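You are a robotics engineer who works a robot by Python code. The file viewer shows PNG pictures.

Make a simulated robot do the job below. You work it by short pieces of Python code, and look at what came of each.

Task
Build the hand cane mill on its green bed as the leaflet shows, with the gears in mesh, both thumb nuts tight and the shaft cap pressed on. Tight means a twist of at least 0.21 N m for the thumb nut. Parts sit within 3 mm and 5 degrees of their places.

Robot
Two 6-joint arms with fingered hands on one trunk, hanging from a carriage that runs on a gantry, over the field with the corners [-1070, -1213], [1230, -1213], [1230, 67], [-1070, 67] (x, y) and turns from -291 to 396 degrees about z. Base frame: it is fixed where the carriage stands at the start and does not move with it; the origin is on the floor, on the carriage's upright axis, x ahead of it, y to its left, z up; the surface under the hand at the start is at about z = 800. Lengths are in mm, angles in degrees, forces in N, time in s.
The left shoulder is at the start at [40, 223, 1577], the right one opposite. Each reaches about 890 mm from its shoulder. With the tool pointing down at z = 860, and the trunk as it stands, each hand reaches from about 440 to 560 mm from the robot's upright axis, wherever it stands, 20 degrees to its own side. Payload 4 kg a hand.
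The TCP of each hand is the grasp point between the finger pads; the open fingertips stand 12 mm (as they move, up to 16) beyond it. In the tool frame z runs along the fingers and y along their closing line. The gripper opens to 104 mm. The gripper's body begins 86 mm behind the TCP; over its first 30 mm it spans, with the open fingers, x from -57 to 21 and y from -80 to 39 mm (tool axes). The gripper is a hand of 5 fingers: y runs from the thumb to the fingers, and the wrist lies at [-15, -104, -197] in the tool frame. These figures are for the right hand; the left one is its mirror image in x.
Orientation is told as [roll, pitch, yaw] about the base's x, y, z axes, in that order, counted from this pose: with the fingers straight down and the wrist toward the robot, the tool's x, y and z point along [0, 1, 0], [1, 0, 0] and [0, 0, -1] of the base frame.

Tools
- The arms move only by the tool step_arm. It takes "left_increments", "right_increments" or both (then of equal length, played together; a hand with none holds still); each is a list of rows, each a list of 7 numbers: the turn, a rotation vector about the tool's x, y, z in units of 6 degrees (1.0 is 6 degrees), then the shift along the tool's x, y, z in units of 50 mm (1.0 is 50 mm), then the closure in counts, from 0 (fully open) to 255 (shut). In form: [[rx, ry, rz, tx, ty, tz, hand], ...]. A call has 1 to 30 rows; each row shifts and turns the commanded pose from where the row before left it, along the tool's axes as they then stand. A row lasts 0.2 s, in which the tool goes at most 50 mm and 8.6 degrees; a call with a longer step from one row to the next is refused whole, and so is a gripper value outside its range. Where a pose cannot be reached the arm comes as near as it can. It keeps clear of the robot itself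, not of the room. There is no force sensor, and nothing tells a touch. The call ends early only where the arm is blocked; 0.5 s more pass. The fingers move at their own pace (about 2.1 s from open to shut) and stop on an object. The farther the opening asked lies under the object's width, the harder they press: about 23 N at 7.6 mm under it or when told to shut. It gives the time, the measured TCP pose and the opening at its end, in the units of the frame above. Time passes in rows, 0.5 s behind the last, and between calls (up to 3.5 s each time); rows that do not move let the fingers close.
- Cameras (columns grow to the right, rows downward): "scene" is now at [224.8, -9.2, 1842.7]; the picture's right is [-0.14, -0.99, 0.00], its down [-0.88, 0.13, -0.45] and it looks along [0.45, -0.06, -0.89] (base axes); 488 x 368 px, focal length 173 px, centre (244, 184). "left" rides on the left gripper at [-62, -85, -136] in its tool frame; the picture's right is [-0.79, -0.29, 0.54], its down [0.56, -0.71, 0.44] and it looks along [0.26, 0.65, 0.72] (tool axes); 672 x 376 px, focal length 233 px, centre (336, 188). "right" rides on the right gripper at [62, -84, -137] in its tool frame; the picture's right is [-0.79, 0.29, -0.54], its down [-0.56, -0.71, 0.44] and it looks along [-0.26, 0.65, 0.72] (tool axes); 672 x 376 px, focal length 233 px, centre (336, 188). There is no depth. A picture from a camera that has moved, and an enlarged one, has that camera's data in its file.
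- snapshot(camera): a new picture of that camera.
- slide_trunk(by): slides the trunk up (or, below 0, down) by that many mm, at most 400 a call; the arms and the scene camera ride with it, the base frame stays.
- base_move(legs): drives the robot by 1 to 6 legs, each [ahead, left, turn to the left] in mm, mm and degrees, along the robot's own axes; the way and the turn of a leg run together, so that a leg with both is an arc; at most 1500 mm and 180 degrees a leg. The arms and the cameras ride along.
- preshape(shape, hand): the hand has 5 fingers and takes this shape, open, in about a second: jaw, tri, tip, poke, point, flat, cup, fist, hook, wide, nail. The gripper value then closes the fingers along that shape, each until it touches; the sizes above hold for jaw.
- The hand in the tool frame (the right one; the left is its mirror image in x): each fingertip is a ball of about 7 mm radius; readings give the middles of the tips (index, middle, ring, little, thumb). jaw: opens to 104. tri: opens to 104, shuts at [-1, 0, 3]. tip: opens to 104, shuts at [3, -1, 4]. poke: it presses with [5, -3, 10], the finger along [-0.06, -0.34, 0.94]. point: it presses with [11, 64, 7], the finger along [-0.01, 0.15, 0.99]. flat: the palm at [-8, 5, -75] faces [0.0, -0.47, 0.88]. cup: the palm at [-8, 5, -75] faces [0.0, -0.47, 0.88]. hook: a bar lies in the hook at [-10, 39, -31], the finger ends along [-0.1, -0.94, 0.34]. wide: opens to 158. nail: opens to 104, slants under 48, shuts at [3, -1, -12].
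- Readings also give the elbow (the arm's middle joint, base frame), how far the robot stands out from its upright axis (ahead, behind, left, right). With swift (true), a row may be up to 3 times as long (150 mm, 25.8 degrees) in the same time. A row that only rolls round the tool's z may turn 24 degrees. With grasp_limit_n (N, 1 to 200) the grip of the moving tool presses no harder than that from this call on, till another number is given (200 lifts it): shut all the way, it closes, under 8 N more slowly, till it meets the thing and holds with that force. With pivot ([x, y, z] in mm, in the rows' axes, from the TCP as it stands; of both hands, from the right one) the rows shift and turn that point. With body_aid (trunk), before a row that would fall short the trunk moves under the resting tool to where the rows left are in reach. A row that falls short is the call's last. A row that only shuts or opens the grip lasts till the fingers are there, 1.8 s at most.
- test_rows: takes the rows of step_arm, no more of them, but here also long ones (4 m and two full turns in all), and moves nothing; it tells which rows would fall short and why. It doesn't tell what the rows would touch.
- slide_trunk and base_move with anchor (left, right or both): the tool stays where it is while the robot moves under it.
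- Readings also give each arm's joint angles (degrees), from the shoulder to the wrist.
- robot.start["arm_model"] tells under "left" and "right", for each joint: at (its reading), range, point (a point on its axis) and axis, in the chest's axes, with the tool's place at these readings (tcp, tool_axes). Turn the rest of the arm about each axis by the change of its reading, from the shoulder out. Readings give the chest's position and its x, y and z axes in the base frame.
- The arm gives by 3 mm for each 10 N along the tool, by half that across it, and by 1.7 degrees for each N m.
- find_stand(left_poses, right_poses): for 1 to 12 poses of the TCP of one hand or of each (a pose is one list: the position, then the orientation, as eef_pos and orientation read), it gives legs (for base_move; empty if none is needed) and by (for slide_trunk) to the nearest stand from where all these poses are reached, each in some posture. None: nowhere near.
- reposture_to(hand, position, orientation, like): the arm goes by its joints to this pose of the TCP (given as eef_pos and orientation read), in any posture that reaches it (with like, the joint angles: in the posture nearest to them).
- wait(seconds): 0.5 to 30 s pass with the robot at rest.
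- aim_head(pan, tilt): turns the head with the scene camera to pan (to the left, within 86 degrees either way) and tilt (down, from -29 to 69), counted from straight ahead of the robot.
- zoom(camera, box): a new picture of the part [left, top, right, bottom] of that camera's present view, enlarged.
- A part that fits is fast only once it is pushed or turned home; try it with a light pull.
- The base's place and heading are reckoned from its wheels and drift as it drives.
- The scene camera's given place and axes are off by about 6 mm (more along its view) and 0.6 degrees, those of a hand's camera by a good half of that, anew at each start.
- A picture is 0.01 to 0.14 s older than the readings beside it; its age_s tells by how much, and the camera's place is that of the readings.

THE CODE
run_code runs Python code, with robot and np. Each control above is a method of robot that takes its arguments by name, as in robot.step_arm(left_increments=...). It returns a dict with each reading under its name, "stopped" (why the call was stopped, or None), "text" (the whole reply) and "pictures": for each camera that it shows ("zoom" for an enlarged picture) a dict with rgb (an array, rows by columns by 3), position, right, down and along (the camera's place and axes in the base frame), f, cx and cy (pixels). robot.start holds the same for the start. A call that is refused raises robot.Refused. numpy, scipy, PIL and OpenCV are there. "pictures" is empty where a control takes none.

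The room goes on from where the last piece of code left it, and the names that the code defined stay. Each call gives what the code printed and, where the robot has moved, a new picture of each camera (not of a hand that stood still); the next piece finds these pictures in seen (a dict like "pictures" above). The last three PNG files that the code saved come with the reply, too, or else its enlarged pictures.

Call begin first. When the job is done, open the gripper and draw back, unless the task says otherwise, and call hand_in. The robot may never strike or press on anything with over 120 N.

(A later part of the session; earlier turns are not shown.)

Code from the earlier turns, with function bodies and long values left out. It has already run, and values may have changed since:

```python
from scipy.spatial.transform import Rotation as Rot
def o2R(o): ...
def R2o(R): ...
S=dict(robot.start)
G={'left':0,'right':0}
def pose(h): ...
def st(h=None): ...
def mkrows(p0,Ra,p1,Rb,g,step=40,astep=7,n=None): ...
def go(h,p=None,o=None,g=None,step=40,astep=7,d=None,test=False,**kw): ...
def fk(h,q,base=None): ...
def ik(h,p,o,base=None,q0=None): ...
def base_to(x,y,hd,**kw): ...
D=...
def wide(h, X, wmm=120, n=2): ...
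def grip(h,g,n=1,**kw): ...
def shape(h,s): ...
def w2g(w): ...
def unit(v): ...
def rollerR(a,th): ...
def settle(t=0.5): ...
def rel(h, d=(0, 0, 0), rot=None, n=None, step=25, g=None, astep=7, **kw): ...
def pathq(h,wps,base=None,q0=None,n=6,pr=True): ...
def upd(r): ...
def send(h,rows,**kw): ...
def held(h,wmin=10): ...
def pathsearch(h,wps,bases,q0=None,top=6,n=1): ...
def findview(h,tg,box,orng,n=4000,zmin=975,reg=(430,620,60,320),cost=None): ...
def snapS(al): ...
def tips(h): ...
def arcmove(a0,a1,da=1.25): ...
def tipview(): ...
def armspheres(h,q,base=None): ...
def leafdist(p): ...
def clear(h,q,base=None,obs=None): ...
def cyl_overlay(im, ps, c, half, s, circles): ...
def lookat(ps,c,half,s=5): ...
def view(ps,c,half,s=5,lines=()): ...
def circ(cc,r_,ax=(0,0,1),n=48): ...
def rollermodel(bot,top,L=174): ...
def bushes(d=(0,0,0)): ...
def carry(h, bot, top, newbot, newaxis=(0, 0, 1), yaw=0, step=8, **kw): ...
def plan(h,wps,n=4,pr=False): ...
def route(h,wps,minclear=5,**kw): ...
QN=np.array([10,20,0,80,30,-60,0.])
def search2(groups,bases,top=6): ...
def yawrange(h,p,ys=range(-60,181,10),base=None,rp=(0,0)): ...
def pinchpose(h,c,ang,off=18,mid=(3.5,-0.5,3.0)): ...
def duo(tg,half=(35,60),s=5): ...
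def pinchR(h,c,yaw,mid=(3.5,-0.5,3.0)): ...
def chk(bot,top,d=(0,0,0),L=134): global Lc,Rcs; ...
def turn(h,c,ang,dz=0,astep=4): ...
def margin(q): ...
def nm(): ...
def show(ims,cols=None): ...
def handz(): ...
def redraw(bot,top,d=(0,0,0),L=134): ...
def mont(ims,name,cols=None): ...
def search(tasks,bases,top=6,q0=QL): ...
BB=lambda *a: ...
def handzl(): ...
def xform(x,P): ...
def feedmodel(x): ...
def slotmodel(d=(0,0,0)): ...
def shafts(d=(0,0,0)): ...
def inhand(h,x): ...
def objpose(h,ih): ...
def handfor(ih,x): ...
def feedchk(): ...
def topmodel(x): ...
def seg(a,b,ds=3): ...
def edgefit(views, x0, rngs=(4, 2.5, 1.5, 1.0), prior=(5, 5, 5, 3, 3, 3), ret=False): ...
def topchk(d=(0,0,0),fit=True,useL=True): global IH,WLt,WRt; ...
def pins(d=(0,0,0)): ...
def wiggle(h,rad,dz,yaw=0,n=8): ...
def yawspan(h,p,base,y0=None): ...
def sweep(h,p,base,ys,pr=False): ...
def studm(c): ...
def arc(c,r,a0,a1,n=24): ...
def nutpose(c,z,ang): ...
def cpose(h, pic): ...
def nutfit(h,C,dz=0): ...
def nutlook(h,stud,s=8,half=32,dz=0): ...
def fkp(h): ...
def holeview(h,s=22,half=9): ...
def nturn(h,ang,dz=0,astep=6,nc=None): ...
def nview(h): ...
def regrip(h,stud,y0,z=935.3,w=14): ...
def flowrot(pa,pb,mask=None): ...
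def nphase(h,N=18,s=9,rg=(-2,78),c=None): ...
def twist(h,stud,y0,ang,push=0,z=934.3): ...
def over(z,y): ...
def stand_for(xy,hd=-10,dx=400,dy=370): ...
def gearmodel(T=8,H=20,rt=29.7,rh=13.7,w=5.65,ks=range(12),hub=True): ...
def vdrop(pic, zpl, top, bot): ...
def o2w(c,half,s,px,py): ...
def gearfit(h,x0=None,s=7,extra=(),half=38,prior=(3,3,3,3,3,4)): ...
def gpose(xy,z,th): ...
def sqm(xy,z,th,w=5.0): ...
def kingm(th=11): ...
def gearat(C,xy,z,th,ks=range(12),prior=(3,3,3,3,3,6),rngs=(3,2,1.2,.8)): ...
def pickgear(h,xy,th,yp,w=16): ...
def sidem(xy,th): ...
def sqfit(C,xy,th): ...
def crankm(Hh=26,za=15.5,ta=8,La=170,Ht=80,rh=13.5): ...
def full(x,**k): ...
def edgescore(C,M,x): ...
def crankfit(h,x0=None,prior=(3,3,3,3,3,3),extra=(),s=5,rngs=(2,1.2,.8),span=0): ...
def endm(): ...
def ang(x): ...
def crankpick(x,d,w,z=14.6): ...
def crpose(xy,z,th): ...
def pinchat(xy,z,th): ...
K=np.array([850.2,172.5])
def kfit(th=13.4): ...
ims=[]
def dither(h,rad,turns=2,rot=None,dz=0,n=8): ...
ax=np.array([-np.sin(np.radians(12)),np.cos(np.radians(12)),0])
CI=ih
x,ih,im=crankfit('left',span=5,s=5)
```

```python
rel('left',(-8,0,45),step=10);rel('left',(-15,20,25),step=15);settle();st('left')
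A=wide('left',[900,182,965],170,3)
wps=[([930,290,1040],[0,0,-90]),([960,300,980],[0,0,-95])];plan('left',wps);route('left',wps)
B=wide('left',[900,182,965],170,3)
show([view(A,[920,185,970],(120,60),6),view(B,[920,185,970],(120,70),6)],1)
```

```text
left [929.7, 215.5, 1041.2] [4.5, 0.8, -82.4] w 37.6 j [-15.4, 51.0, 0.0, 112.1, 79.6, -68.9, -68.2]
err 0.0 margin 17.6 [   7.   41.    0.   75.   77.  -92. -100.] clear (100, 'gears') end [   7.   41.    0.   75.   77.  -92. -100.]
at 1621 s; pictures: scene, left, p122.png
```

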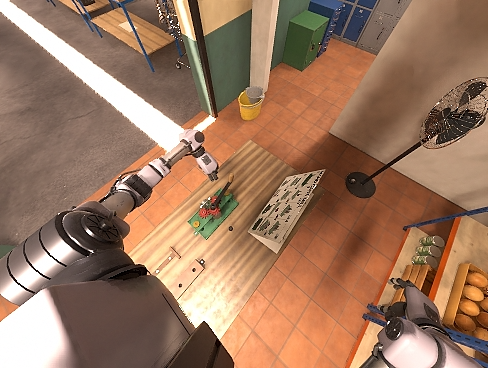

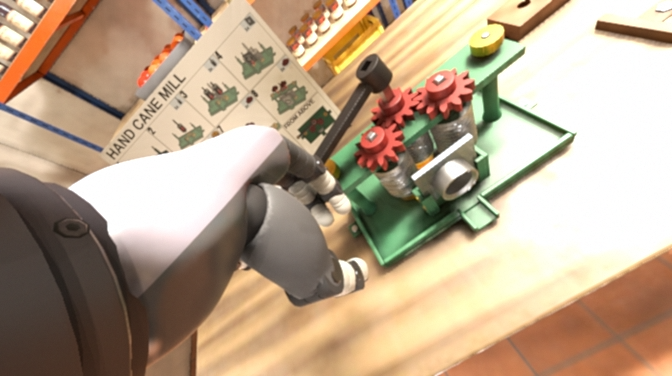

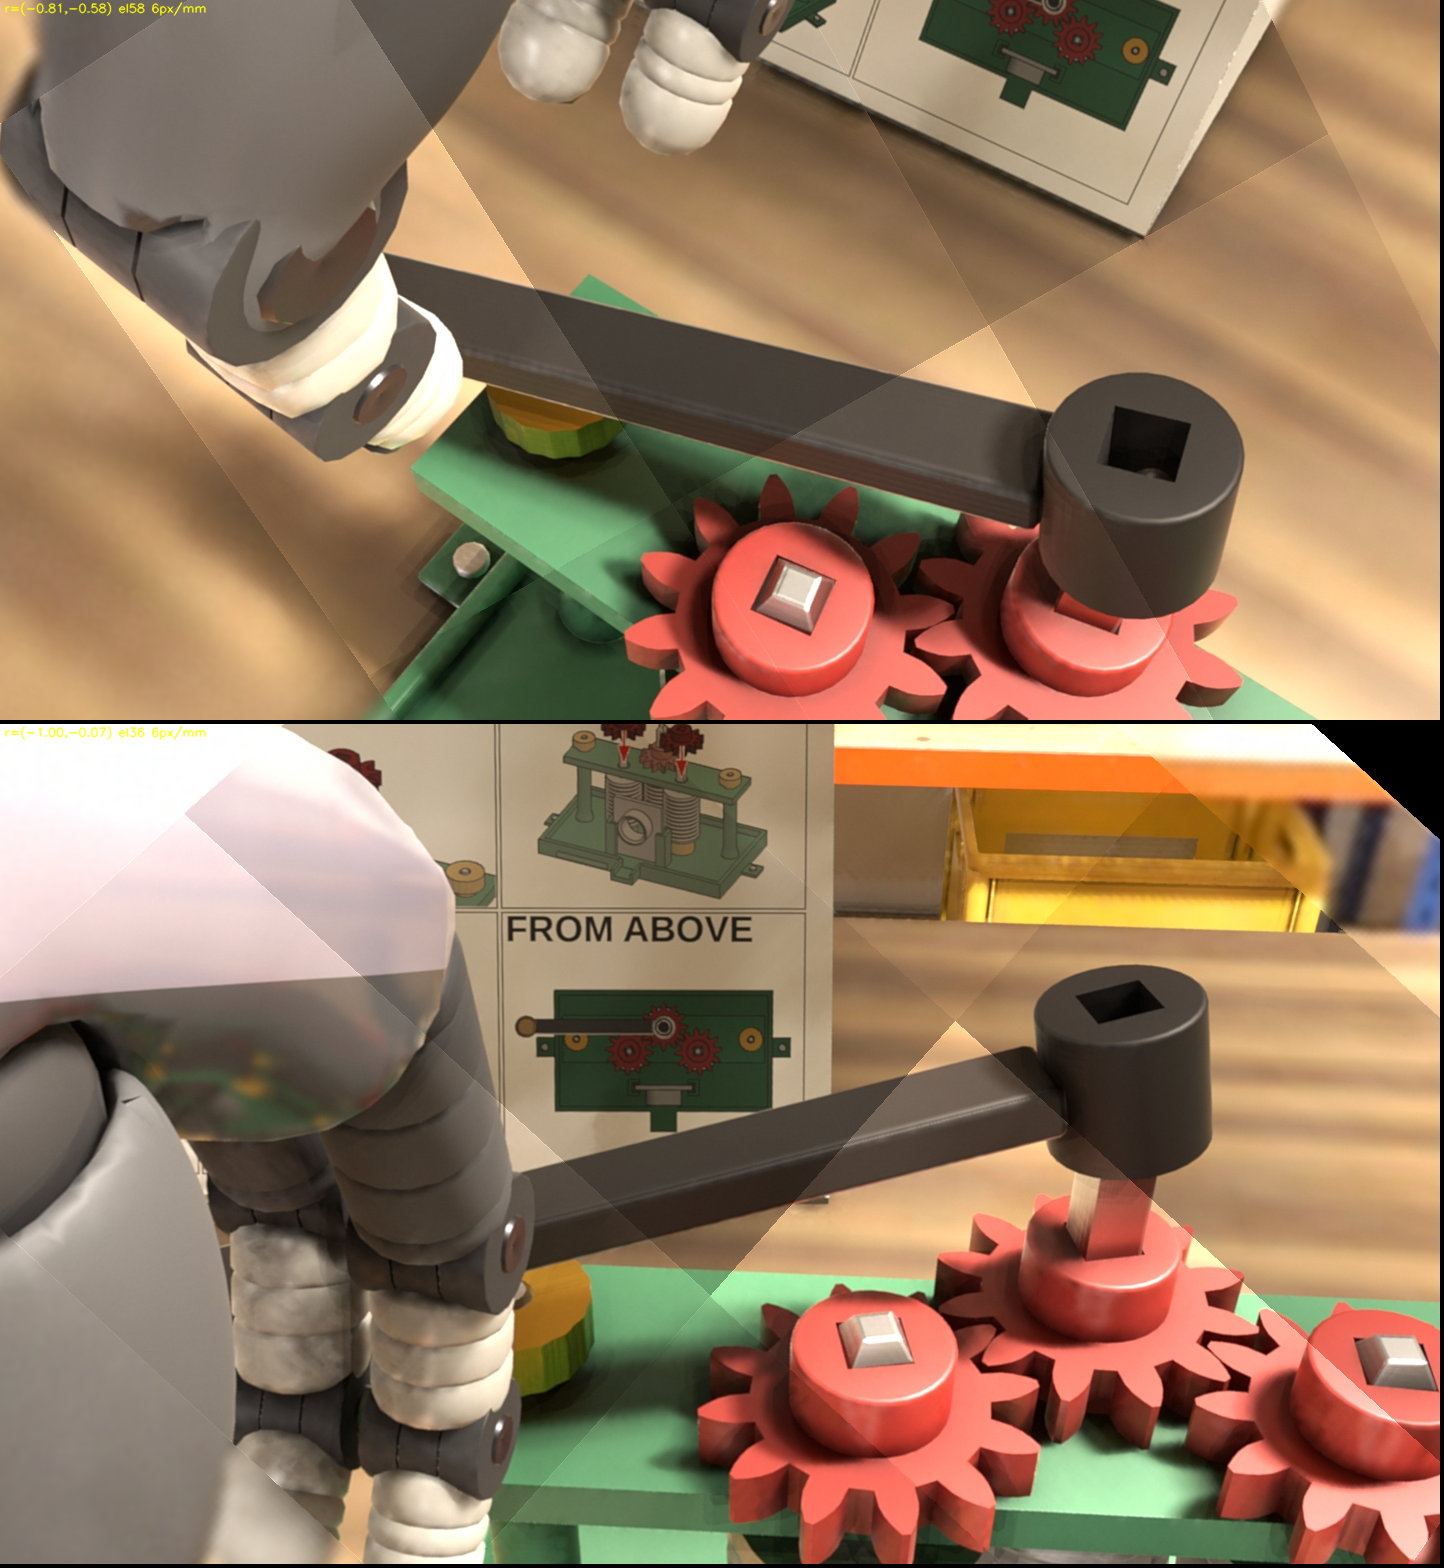

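```python
wps=[([1060,290,1060],[0,0,-90]),([1110,250,1060],[0,0,-85])];plan('left',wps);route('left',wps)
Cc=wide('left',[960,192,970],200,3)
CM2=crankm(25.8,rh=13.8)[:5]+[seg([16,-9,15.3],[100,-9,15.3],4),seg([16,8.6,7.7],[100,8.6,7.7],4)]
R0=(Rot.from_euler('z',11,degrees=True)*Rot.from_euler('y',12,degrees=True)).as_matrix()
def cfit(views,p0,R0,M,**k):
    x=edgefit([(v,[l@R0.T for l in M]) for v in views],np.r_[p0,0,0,0],**k);Rg=Rot.from_rotvec(np.radians(x[3:])).as_matrix()@R0
    print('  hub',x[:3].round(1),'ypr',Rot.from_matrix(Rg).as_euler('ZYX',degrees=True).round(1));return np.r_[x[:3],np.degrees(Rot.from_matrix(Rg).as_rotvec())]
x=cfit([A,B,Cc],[849.3,171,966.5],R0,CM2,rngs=(4,3,2,1.2,.8),prior=(3,3,3,4,4,4))
def hm(): return CM2+[circ([170,0,80],8),circ([170,0,70],12),circ([170,0,26],12),seg([100,8.6,7.7],[180,8.6,7.7])]
L_=[xform(x,l) for l in hm()]
show([view(Cc,[945,190,975],(125,75),6,L_),view(B,[920,185,970],(120,50),6,L_)],1)
```

```text
err 0.0 margin 8.9 [  27.   37.    0.   67.   70. -101.  -93.] clear (128, 'gears') end [ 35.  29.   0.  59.  61. -98. -90.]
fit [850.19 170.05 966.36   2.95  -1.07   1.84] n 269 med 0.17 inl 0.75
  hub [850.2 170.  966.4] ypr [13.4 10.3  2.7]
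at 1624 s; pictures: scene, left, p123.png
```

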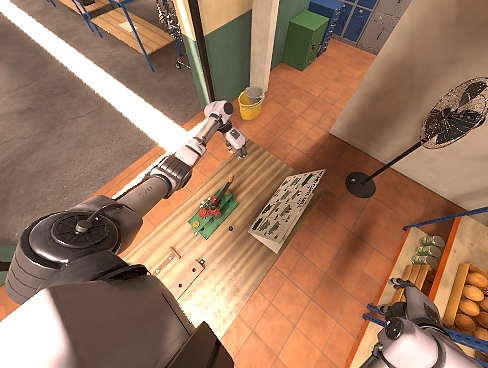

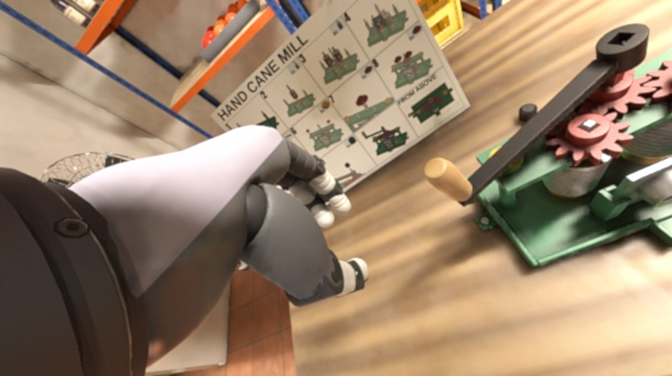

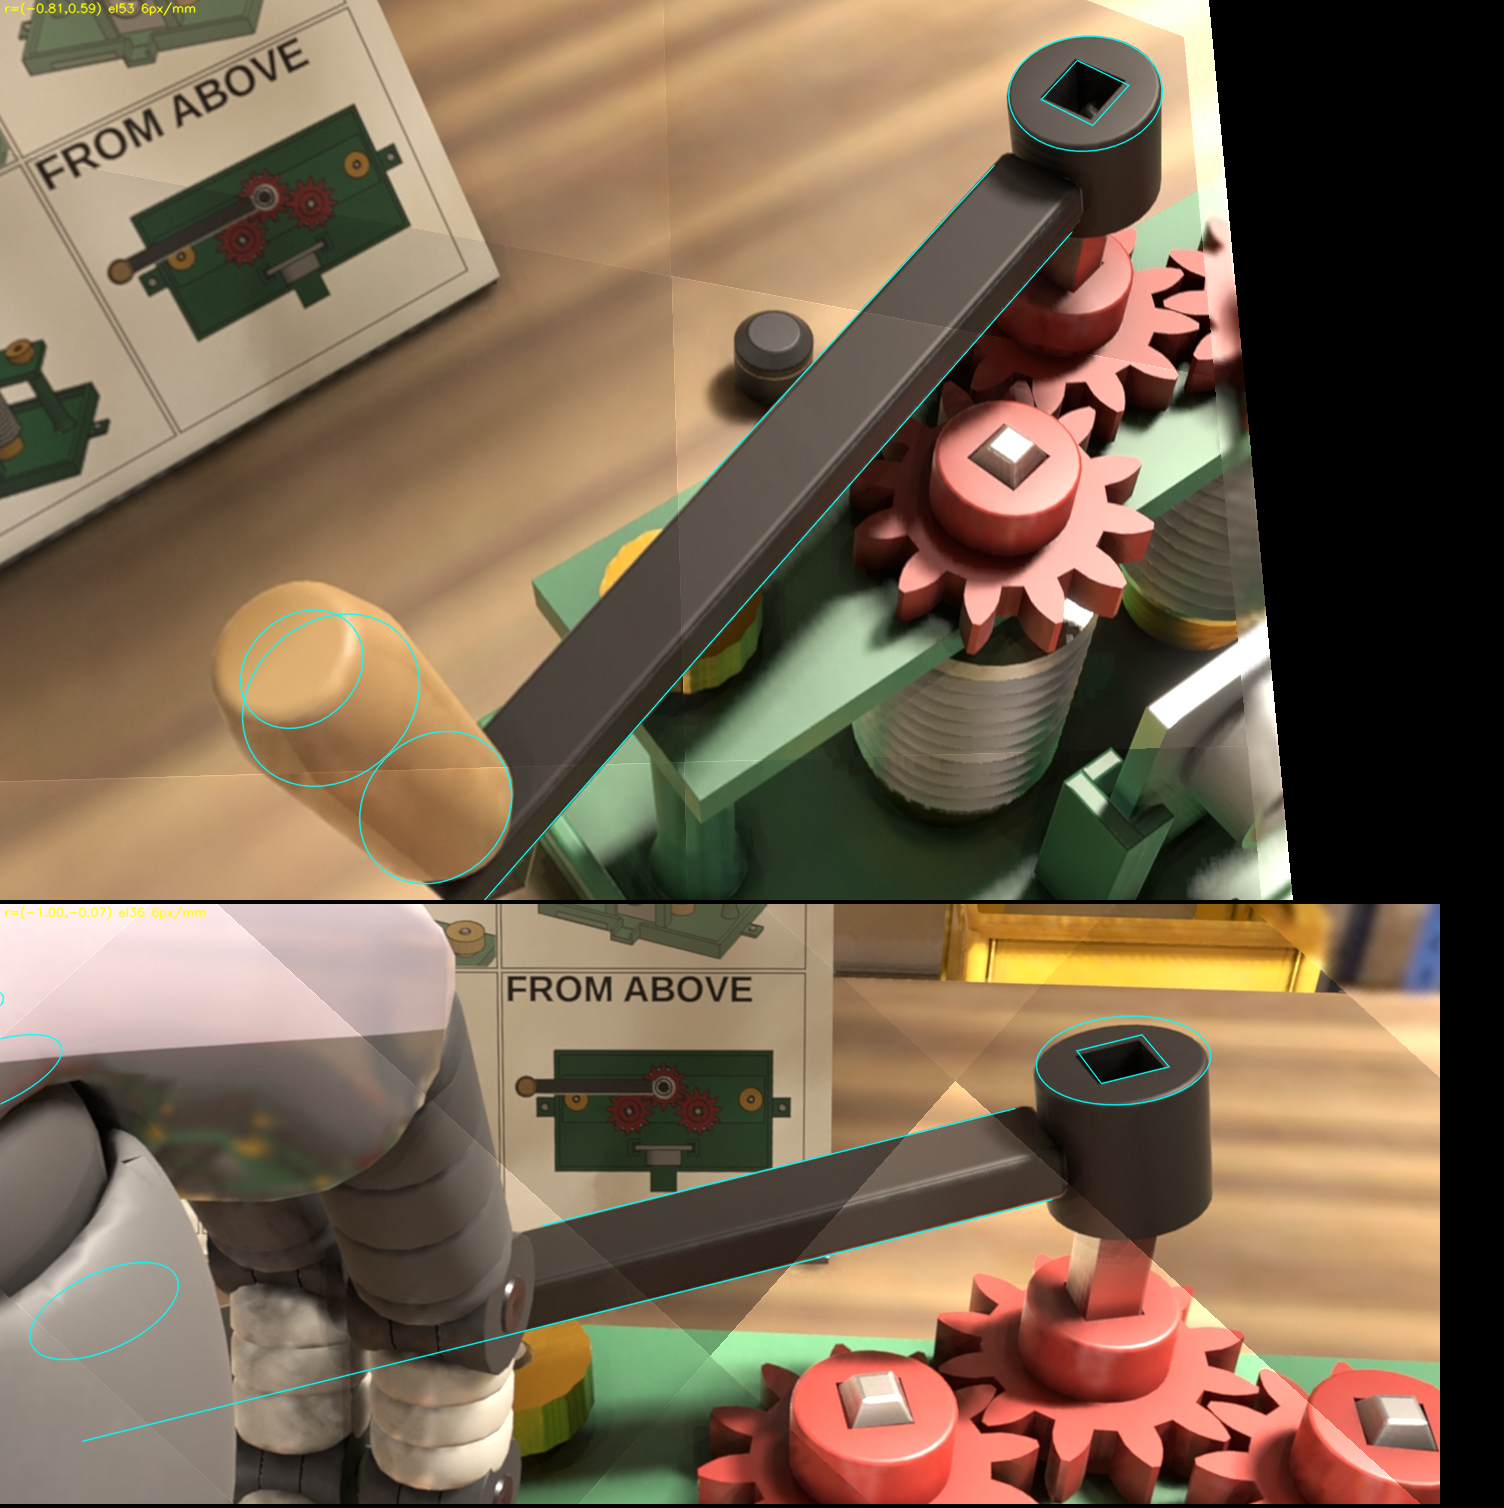

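```python
x=cfit([A,B,Cc],x[:3],Rot.from_rotvec(np.radians(x[3:])).as_matrix(),CM2+[circ([170,0,80],8.2)],rngs=(3,2,1.2,.8),prior=(3,3,3,4,4,4))
Rg=Rot.from_rotvec(np.radians(x[3:])).as_matrix();hp=xform(x,[[170,0,58]])[0];print(hp)
Rh=Rg@o2R([0,0,-90]);print(R2o(Rh))
ph=hp-Rh@np.array([1.0,0.8,3.5])
grip('left',w2g(46),1)
wps=[(ph-Rh[:,2]*60+[10,0,0],Rh),(ph-Rh[:,2]*32,Rh)];plan('left',wps+[(ph,Rh)]);route('left',wps)
D=wide('left',xform(x,[[170,0,75]])[0],60,1)
show([view(D,xform(x,[[170,0,75]])[0],35,9,[xform(x,l) for l in hm()])],1)
```

```text
fit [849.89 170.34 966.41   0.46   0.63  -0.82] n 376 med 0.23 inl 0.68
  hub [849.9 170.3 966.4] ypr [12.7 10.8  3.3]
[1024.16  206.05  991.31]
[-10.86   3.25 -77.96]
err 200.5 margin -23.0 [ 23.  24.   0.   2. 164. -94.  -6.] clear (-60, 'gears') end [ 22.  23.   0.   2. 164. -96.  -9.]
Traceback (most recent call last):
  File "code221", line 6, in <module>
    wps=[(ph-Rh[:,2]*60+[10,0,0],Rh),(ph-Rh[:,2]*32,Rh)];plan('left',wps+[(ph,Rh)]);route('left',wps)
                                                                                    ~~~~~^^^^^^^^^^^^
  File "code69", line 9, in route
    raise RuntimeError('bad route: err %s margin %s %s clear %s'%(max(e for q,e in out),min(ms),out[int(np.argmin(ms))][0].round(),cl))
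RuntimeError: bad route: err 200.5 margin -23.0 [ 22.  24.   0.   2. 164. -94.  -6.] clear (-57, 'gears')
at 1624 s; pictures: scene, left
```

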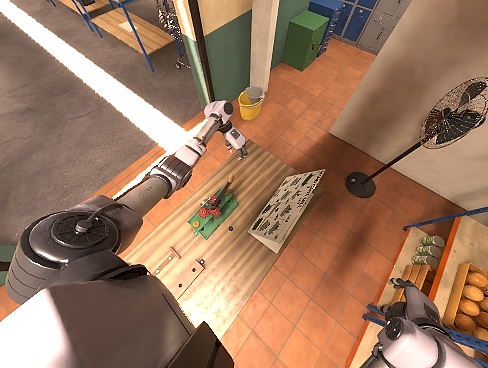

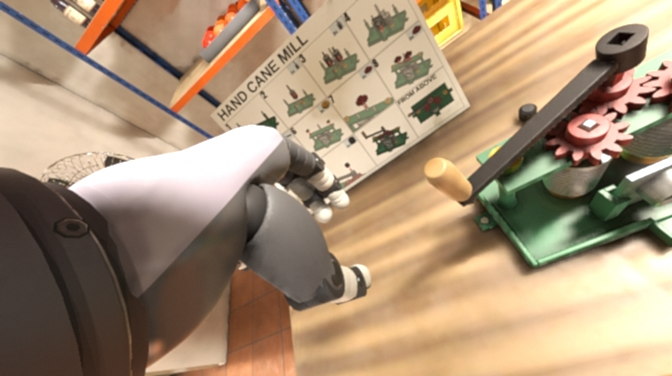

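```python
for tl in (0,5,10.8):
    Rh=(Rot.from_euler('ZYX',[12.7,tl,0],degrees=True)).as_matrix()@o2R([0,0,-90]);ph=hp-Rh@np.array([1.0,0.8,3.5])
    out=pathq('left',[(ph-Rh[:,2]*60+[10,0,0],Rh),(ph,Rh)],n=3,pr=False)
    for q,e in out: print(tl,q.round(),round(e,1),round(margin(q),1))
```

```text
0 [ 28.  25.   0.   2. 164. -97.  -4.] 192.3 -23.0
0 [ 25.  24.   0.   2. 164. -98.  -8.] 214.0 -23.0
0 [ 21.  22.   0.   2. 164. -99. -12.] 236.9 -23.0
0 [  22.   22.    0.    2.  164. -101.  -12.] 226.2 -23.0
0 [  23.   22.    0.    2.  164. -102.  -13.] 216.0 -23.0
0 [  23.   22.    0.    2.  164. -103.  -13.] 206.5 -23.0
5 [ 28.  25.   0.   2. 164. -96.  -3.] 188.1 -23.0
5 [ 24.  24.   0.   2. 164. -96.  -6.] 205.9 -23.0
5 [ 21.  22.   0.   2. 164. -96.  -9.] 225.2 -23.0
5 [ 21.  22.   0.   2. 164. -97.  -9.] 215.5 -23.0
5 [ 22.  22.   0.   2. 164. -98. -10.] 206.4 -23.0
5 [  23.   22.    0.    2.  164. -100.  -10.] 198.1 -23.0
10.8 [ 28.  25.   0.   2. 164. -95.  -2.] 183.2 -23.0
10.8 [ 24.  24.   0.   2. 164. -94.  -4.] 196.4 -23.0
10.8 [ 20.  22.   0.   2. 164. -92.  -6.] 211.1 -23.0
10.8 [ 21.  23.   0.   2. 164. -93.  -6.] 202.6 -23.0
10.8 [ 22.  23.   0.   2. 164. -94.  -6.] 194.8 -23.0
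10.8 [ 22.  23.   0.   2. 164. -95.  -6.] 187.8 -23.0
at 1624 s; pictures: none, as the robot has not moved
```

```python
st('left')
```

```text
left [1110.9, 249.5, 1061.5] [0.3, -0.1, -85.2] w 46.1 j [34.7, 29.3, 0.0, 59.4, 61.4, -98.3, -89.6]
at 1624 s; pictures: none, as the robot has not moved
```

```python
R0=np.array([[0,1,0],[1,0,0],[0,0,-1.]])
print(pose('left')[1].round(2),fk('left',np.array(S['left_joint angles']))[1].round(2))
Rh=Rg@o2R([0,0,-90]);print(R2o(Rh),Rh[:,2])
ph=hp-Rh@np.array([1.0,0.8,3.5])
wps=[(ph-Rh[:,2]*60+[10,0,0],Rh),(ph-Rh[:,2]*40,Rh)];assert plan('left',wps+[(ph,Rh)]);route('left',wps)
D=wide('left',xform(x,[[170,0,75]])[0],60,1)
show([view(D,xform(x,[[170,0,75]])[0],35,9,[xform(x,l) for l in hm()])],1)
```

```text
[[ 1.    0.08  0.01]
 [ 0.08 -1.   -0.  ]
 [ 0.01  0.   -1.  ]] [[ 1.    0.08  0.01]
 [ 0.09 -1.   -0.  ]
 [ 0.01  0.   -1.  ]]
[-10.86   3.25 -77.96] [-0.2   0.02 -0.98]
err 0.0 margin 7.9 [  22.   29.    0.   79.   63. -102.  -67.] clear (121, 'pf') end [ 18.  27.   0.  74.  61. -96. -73.]
at 1626 s; pictures: scene, left, p124.png
```

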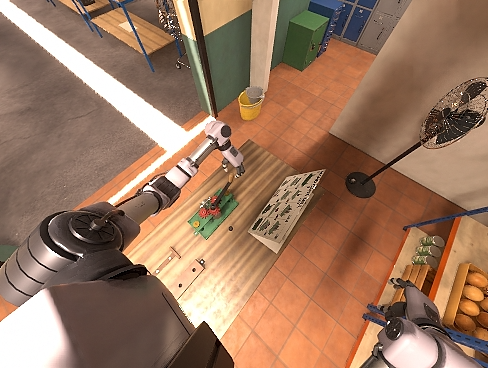

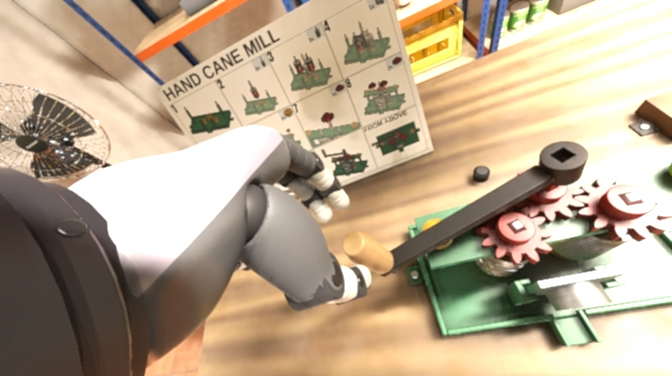

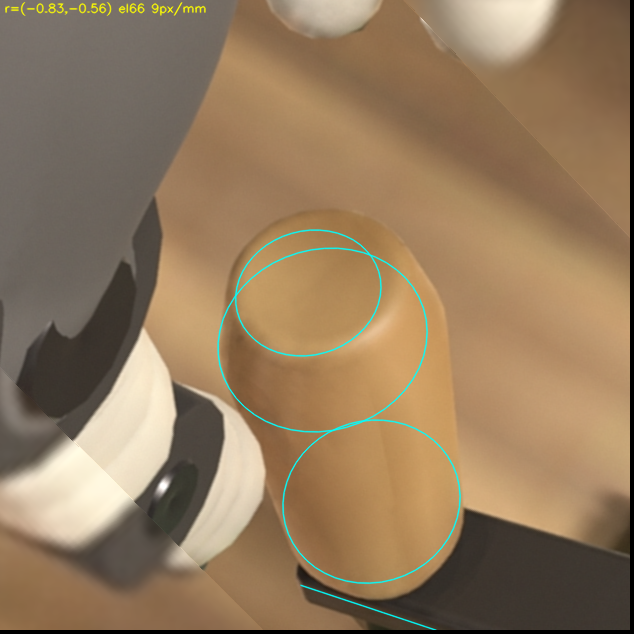

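```python
ph2=ph+[-0.3,-1.2,0]
go('left',ph2-Rh[:,2]*5,Rh,step=8);settle();go('left',ph2,Rh);settle();st('left')
grip('left',w2g(32),1);grip('left',w2g(26),2);tips('left');grip('left',w2g(18),3);settle();tips('left');st('left')
CM3=crankm(25.8,rh=13.8)[:5]+[seg([16,-9,15.3],[140,-9,15.3],4),seg([16,8.6,7.7],[140,8.6,7.7],4)]
def clook(x0,s=5):
    V=wide('left',[900,182,965],150,3)
    xk=gearat([V],K,920.3,13.4,prior=(3,3,.5,1,1,6))[0]
    x=cfit([V],x0[:3],Rot.from_rotvec(np.radians(x0[3:])).as_matrix(),CM3,rngs=(4,3,2,1.2,.8),prior=(1,1,5,4,6,4))
    return x,view(V,[905,183,965],(85,50),s,[xform(x,l) for l in CM3])
x,im=clook(x);show([im],1)
```

```text
left [1024.5, 204.9, 996.0] [-10.6, 3.4, -77.9] w 46.3 j [18.0, 26.6, 0.0, 75.0, 60.4, -96.2, -72.3]
  tips [-6.5, 20.5, 3.8] [10.0, 19.6, 4.0] [-0.7, -20.7, 2.5] w 26.3
  tips [-7.2, 16.0, 4.4] [10.2, 16.1, 3.8] [0.6, -18.8, 3.2] w 19.2
left [1024.6, 204.5, 996.3] [-10.6, 3.4, -77.9] w 19.2 j [18.0, 26.6, 0.0, 75.0, 60.4, -96.2, -72.3]
fit [850.97 171.16 920.81   0.35  -1.05  13.92] n 125 med 0.14 inl 0.9
fit [847.08 168.72 963.15   3.14  -0.88   0.25] n 132 med 0.07 inl 0.97
  hub [847.1 168.7 963.2] ypr [13.4  9.3  6.2]
at 1634 s; pictures: scene, left, p125.png
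```

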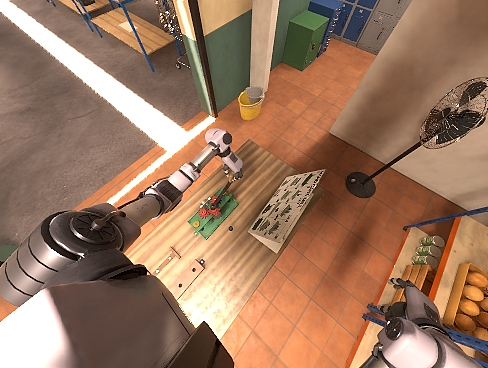

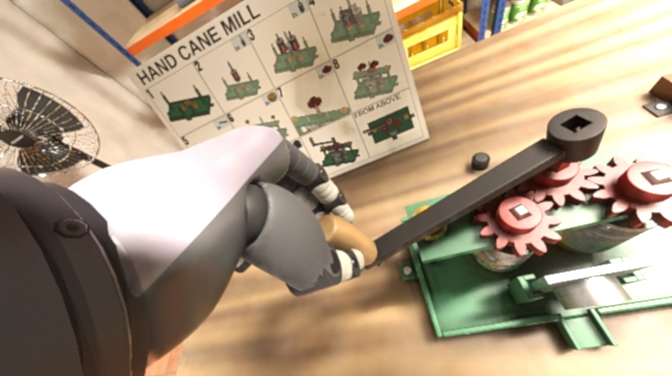

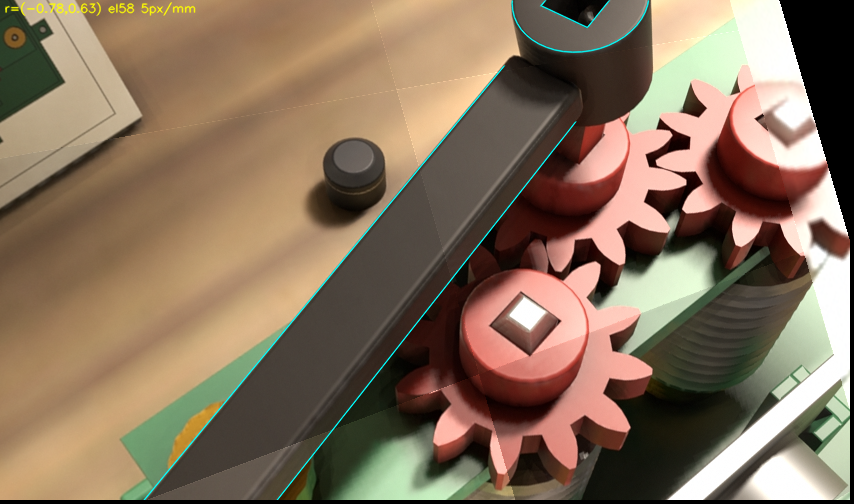

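```python
def cx(p,y,pt,r): return np.r_[p,np.degrees(Rot.from_euler('ZYX',[y,pt,r],degrees=True).as_rotvec())]
def cmove(xa,xb,n=6):
    # move the hand as if the crank went rigidly from pose xa to xb
    p,R=pose('left');Ra=Rot.from_rotvec(np.radians(xa[3:]));Rb=Rot.from_rotvec(np.radians(xb[3:]));rv=(Rb*Ra.inv()).as_rotvec();rows=[];pp,RR=p,R
    for k in range(1,n+1):
        Q=Rot.from_rotvec(rv*k/n).as_matrix();p1=xa[:3]+(xb[:3]-xa[:3])*k/n+Q@(p-xa[:3]);rows+=mkrows(pp,RR,p1,Q@R,G['left'],n=1);pp,RR=p1,Q@R
    send('left',rows);settle();st('left')
def clook(x0,s=5):
    V=wide('left',[880,178,970],130,2)
    xk=gearat([V],K,920.3,13.4,prior=(3,3,.5,1,1,6))[0];best=[]
    Rr=Rot.from_rotvec(np.radians(x0[3:]));y,pt,r=Rr.as_euler('ZYX',degrees=True);g=xform(x0,[[170,0,0]])[0]
    for z in np.arange(943,969,.7):
        for dy in (-1,0,1):
            pp=np.degrees(np.arcsin((z-g[2])/170));xx=cx([xk[0],xk[1]+dy,z],y,pp,r);best.append((edgescore(V,CM3[:5],xx),z,xx))
    best.sort(key=lambda t:-t[0]);xx=best[0][2];print('  z guess',best[0][1],round(best[0][0],1))
    x=cfit([V],xx[:3],Rot.from_rotvec(np.radians(xx[3:])).as_matrix(),CM3,rngs=(2.5,1.5,.8),prior=(.15,.3,5,3,3,3))
    return x,view(V,[880,178,970],(60,50),s,[xform(x,l) for l in CM3])
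xa=cx([849.9,170.6,966.4],12.7,10.8,3.3);xb=cx([850.1,171,966.4],12.5,5,1.5);xc_=cx([850.2,171.3,966.4],12.3,0,0)
cmove(xa,xb);x1,im1=clook(xb)
cmove(xb,xc_);x2,im2=clook(xc_);tips('left');show([im1,im2],2)
```

```text
left [1019.8, 206.0, 1013.8] [-4.7, 1.5, -77.5] w 15.7 j [11.8, 30.7, 0.0, 85.6, 65.6, -91.4, -70.3]
fit [850.76 173.22 920.88   0.66  -0.18  12.42] n 117 med 0.13 inl 0.88
  z guess 959.100000000001 16.6
fit [850.58 172.87 959.88   3.12   3.03  -0.73] n 111 med 0.12 inl 0.81
  hub [850.6 172.9 959.9] ypr [12.   4.8  5.2]
left [1014.3, 205.2, 1029.0] [0.2, 0.0, -77.4] w 17.6 j [6.7, 34.5, 0.0, 93.0, 69.4, -86.0, -69.2]
fit [850.4  173.43 920.47   1.44  -0.24  13.34] n 118 med 0.13 inl 0.85
  z guess 950.0000000000005 11.4
fit [850.37 174.54 951.2   -1.33  -0.45  -0.26] n 60 med 0.34 inl 0.57
  hub [850.4 174.5 951.2] ypr [12.2 -5.7 -1.4]
  tips [-7.6, 15.4, 4.0] [9.5, 16.2, 3.5] [0.0, -16.7, 3.6] w 17.6
at 1640 s; pictures: scene, left, p126.png
```

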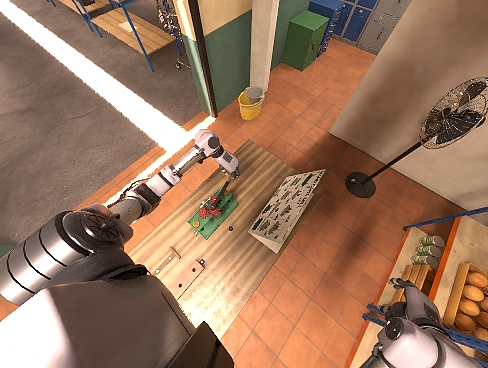

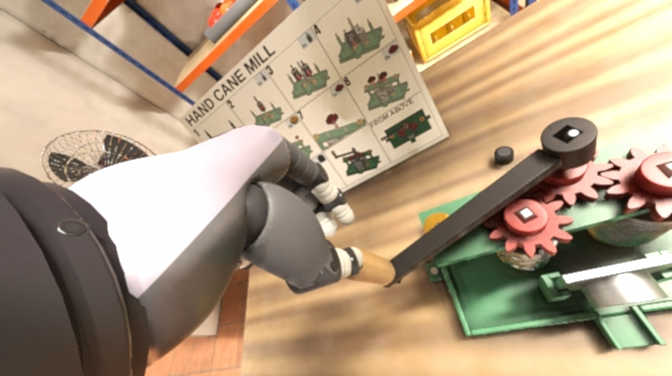

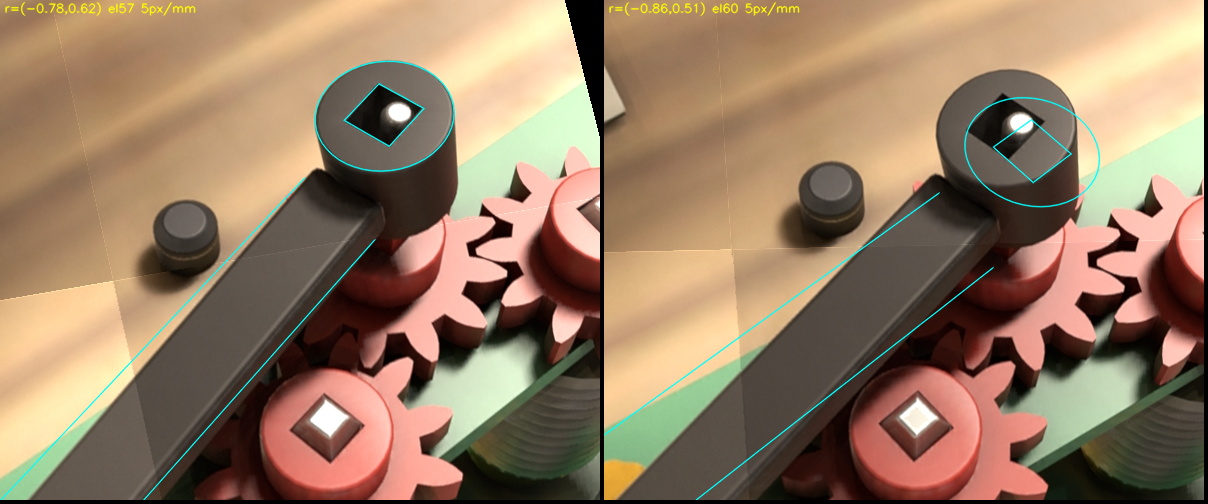

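```python
grip('left',w2g(46),2);rel('left',(0,0,15),n=2);settle()
A=wide('left',[930,188,970],200,3)
route('left',[([1070,280,1060],[0,0,-90])])
B=wide('left',[930,188,970],200,3)
CM4=CM3+[circ([170,0,80],9.3)]
best=[]
for z in np.arange(956,964,1.):
    for pt in np.arange(4,11,.7):
        for y in np.arange(11,16,.7):
            xx=cx([850.2,171.5,z],y,pt,4);best.append((edgescore(A,CM3,xx)+edgescore(B,CM3,xx),z,pt,y,xx))
best.sort(key=lambda t:-t[0]);print([np.round(b[:4],1).tolist() for b in best[:3]]);xx=best[0][4]
x=cfit([A,B],xx[:3],Rot.from_rotvec(np.radians(xx[3:])).as_matrix(),CM4,rngs=(4,3,2,1.2,.8),prior=(.5,.7,3,4,4,4))
L_=[xform(x,l) for l in CM4+[circ([170,0,70],12.7),circ([170,0,26],12.7)]]
show([view(A,[945,190,975],(125,85),5,L_),view(B,[945,190,975],(125,75),5,L_)],1)
```

```text
[[23.9, 963.0, 10.3, 15.9], [23.3, 963.0, 10.3, 15.2], [23.3, 963.0, 9.6, 15.9]]
fit [851.84 170.78 961.2    3.26  -3.81   3.37] n 227 med 0.21 inl 0.71
  hub [851.8 170.8 961.2] ypr [19.5  5.7  6. ]
at 1644 s; pictures: scene, left, p127.png
```

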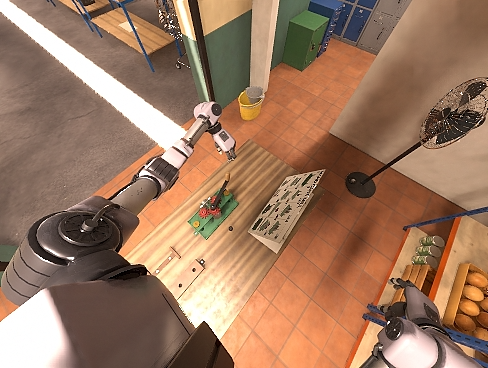

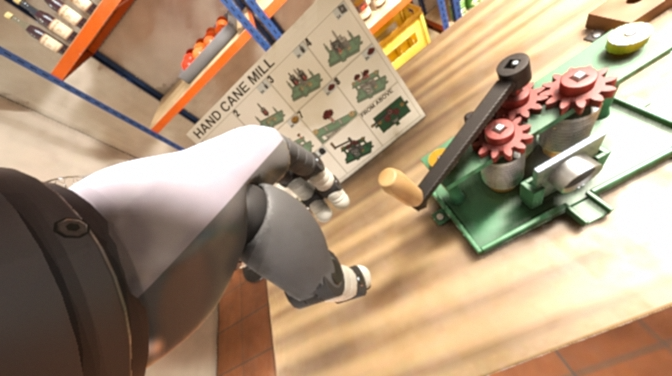

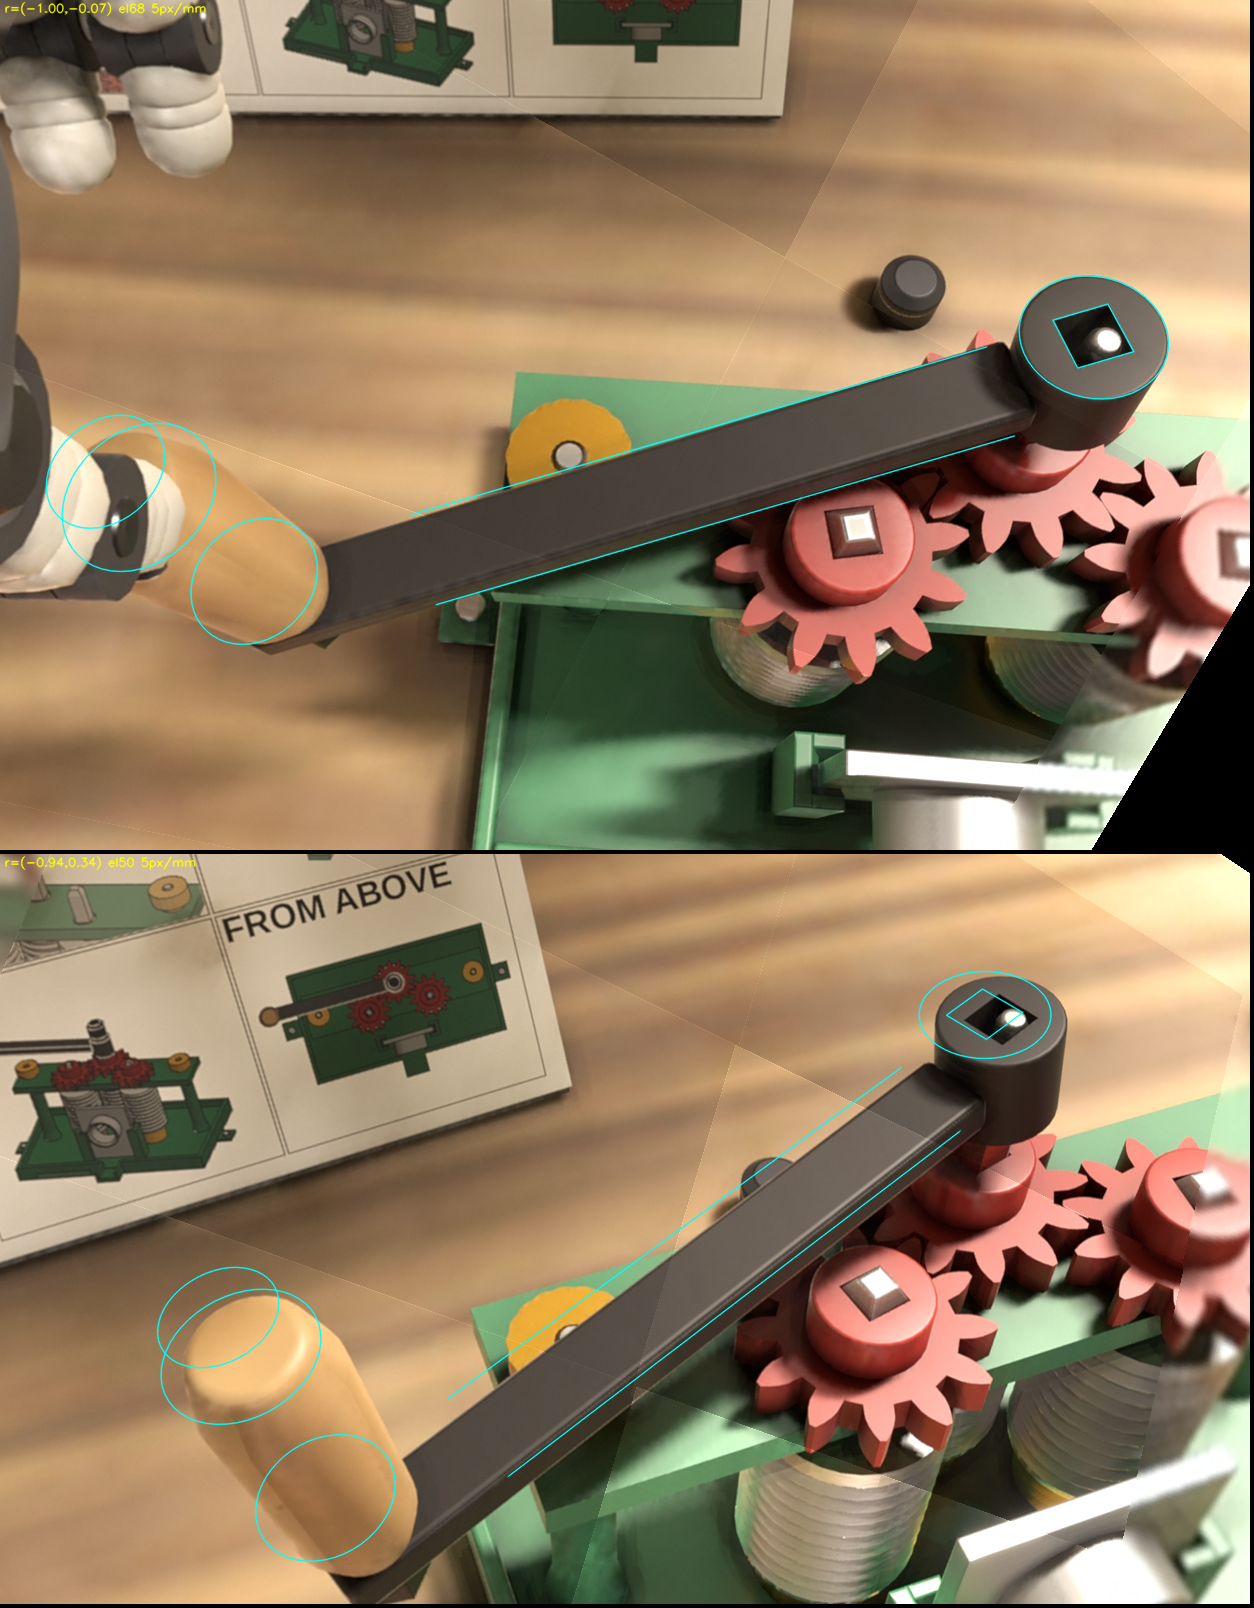

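```python
best=[]
for z in np.arange(957,963,1.):
    for pt in np.arange(5,10,.6):
        for y in np.arange(18,23,.5):
            for r_ in (0,4):
                xx=cx([850.2,171.8,z],y,pt,r_);best.append((edgescore(A,CM3,xx)+edgescore(B,CM4,xx),z,pt,y,r_,xx))
best.sort(key=lambda t:-t[0]);print([np.round(b[:5],1).tolist() for b in best[:3]]);xx=best[0][5]
x=cfit([A,B],xx[:3],Rot.from_rotvec(np.radians(xx[3:])).as_matrix(),CM4,rngs=(3,2,1.2,.8),prior=(.5,.7,3,4,4,4))
L_=[xform(x,l) for l in CM4+[circ([170,0,70],12.7),circ([170,0,26],12.7)]]
show([view(A,[945,195,975],(125,70),5,L_),view(B,[945,195,975],(125,75),5,L_)],1)
```

```text
[[30.4, 960.0, 5.6, 20.5, 4.0], [30.1, 961.0, 6.2, 20.5, 4.0], [29.7, 960.0, 6.2, 20.0, 4.0]]
fit [849.69 172.26 961.26  -0.79   0.4   -0.53] n 264 med 0.18 inl 0.77
  hub [849.7 172.3 961.3] ypr [19.9  6.2  3.4]
at 1644 s; pictures: p128.png
```

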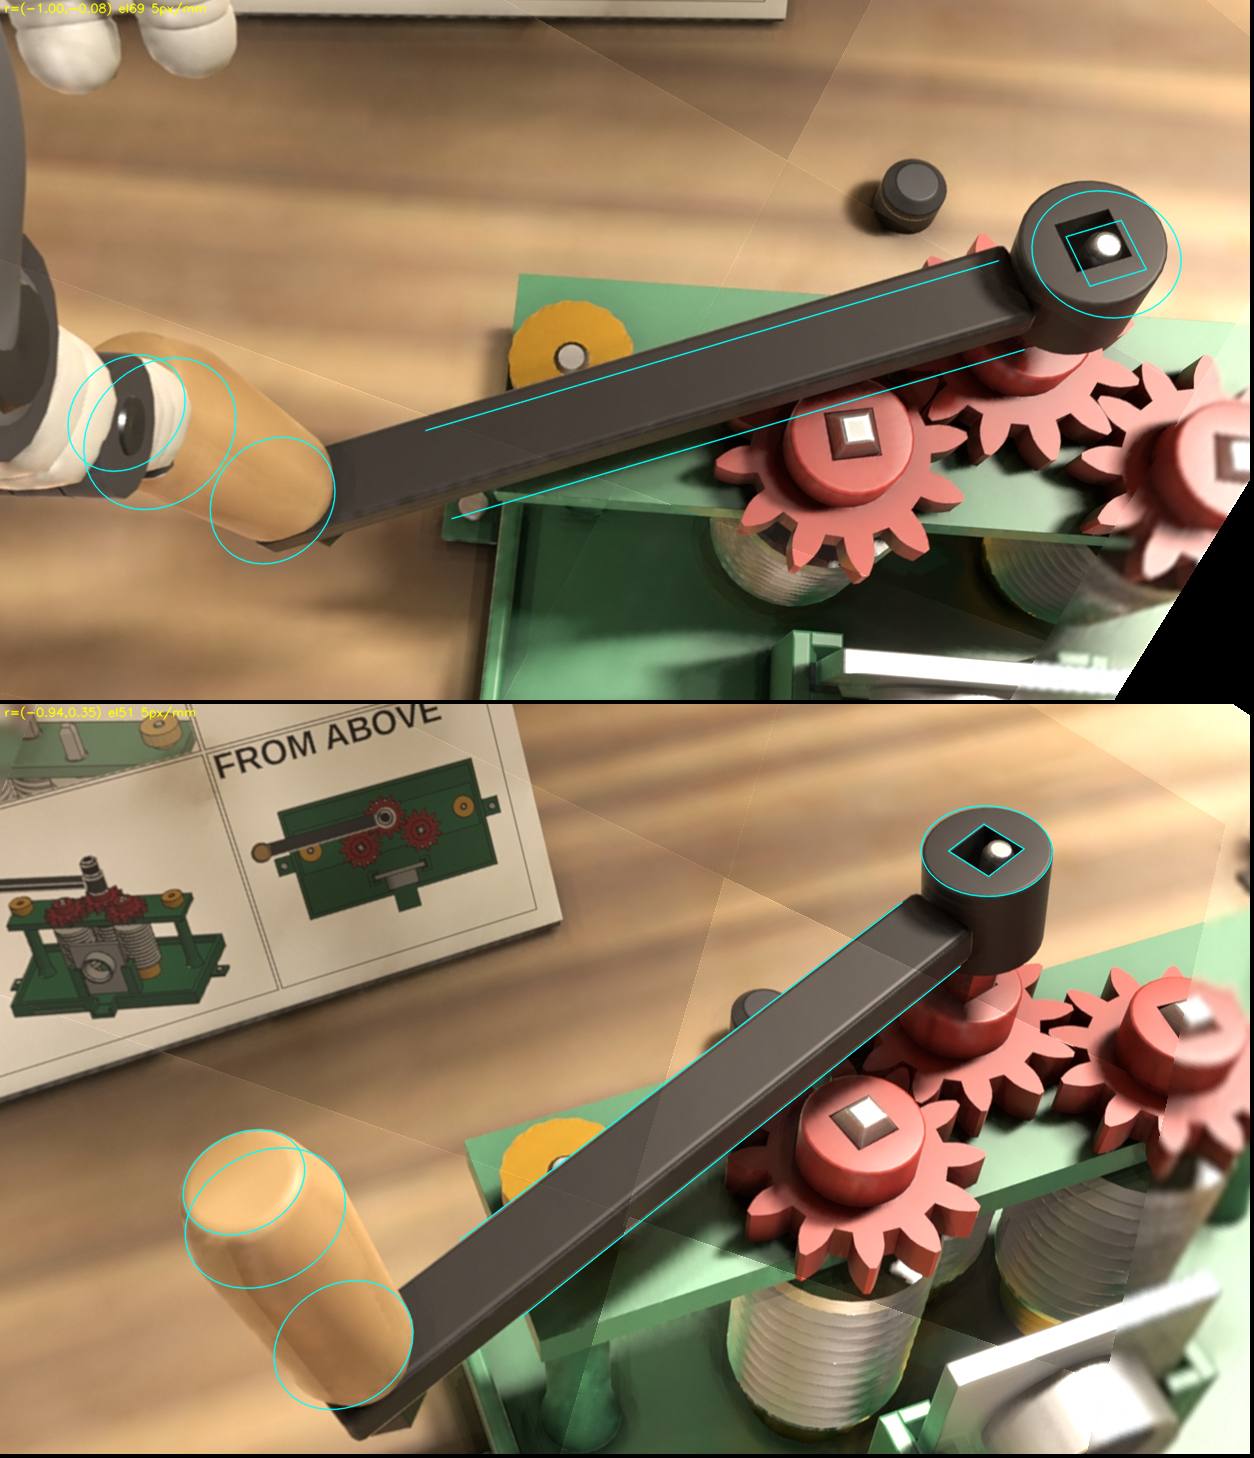

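```python
route('left',[([1040,200,1085],[0,0,-60])])
base_to(450,-160,-10);upd(robot.slide_trunk(by=20));st()
grip('left',0,1);shape('left','poke');settle();st('left');print(S['left_fingertips'])
fdir=unit([0.06,-0.34,0.94]);ftip=np.array([-5,-3,10.])
def pokeR(yaw,lean=0.0,leandir=200):
    # finger vertical (or leaning its top by lean degrees toward leandir)
    R=o2R([0,0,yaw]);d=R@fdir;t=-np.array([np.sin(np.radians(lean))*np.cos(np.radians(leandir)),np.sin(np.radians(lean))*np.sin(np.radians(leandir)),np.cos(np.radians(lean))])
    v=np.cross(d,t);return Rot.from_rotvec(v/np.linalg.norm(v)*np.arccos(d@t)).as_matrix()@R
tp=np.array([839.5,167.8,988])
for yw in (-100,-70,-40,0,40,80,110):
    R=pokeR(yw);p=tp-R@ftip;q,e=ik('left',p,R,None,QN*[1,1,1,1,1,1,0]);print(yw,R2o(R).round(),q.round(),e,round(margin(q)),clear('left',q))
show([handzl()],1)
```

```text
left [970.1, 127.3, 1103.4] [0.3, 0.0, -65.1] w 45.0 j [5.9, 37.5, 0.0, 102.8, 65.4, -79.8, -45.9]
right [845.9, -560.3, 1179.1] [0.0, 0.0, -9.5] w 69.9 j [2.3, 18.7, 0.0, 126.0, 15.4, -89.7, 10.5]
base [451.2, -154.9, -9.9] chest [449.4, -157.7, 1534.1] t 1649.0
left [970.3, 127.4, 1103.7] [0.3, 0.0, -65.1] w 0.0 j [5.9, 37.5, 0.0, 102.8, 65.4, -79.8, -45.9]
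[[-5.2, -0.1, 3.3], [10.4, -4.0, -47.9], [25.8, -7.7, -56.2], [42.2, -9.7, -61.2], [-6.2, -2.6, -39.9]]
-100 [ -4. -20. -99.] [   3.   40.    0.   73.   96.  -96. -102.] 0.0 14 (49, 'king')
-70 [ -4. -20. -69.] [-17.  50.   0.  88. 112. -59. -88.] 0.0 38 (49, 'king')
-40 [ -4. -20. -39.] [-34.  54.   0. 104. 110. -19. -69.] 0.0 9 (50, 'king')
0 [ -4. -20.   1.] [-38.  27.   0.  99. -45. -10.  80.] 0.0 0 (52, 'king')
40 [ -4. -20.  41.] [-30.   5.   0. 101. -57. -45.  88.] 0.0 16 (53, 'king')
80 [ -4. -20.  81.] [-13.  -5.   0.  90. -63. -80. 103.] 0.0 6 (54, 'king')
110 [ -4. -20. 111.] [   1.   -4.    0.   77.  -55. -106.  120.] 0.0 4 (8, 'leaf')
at 1657 s; pictures: scene, right, left, p129.png
```

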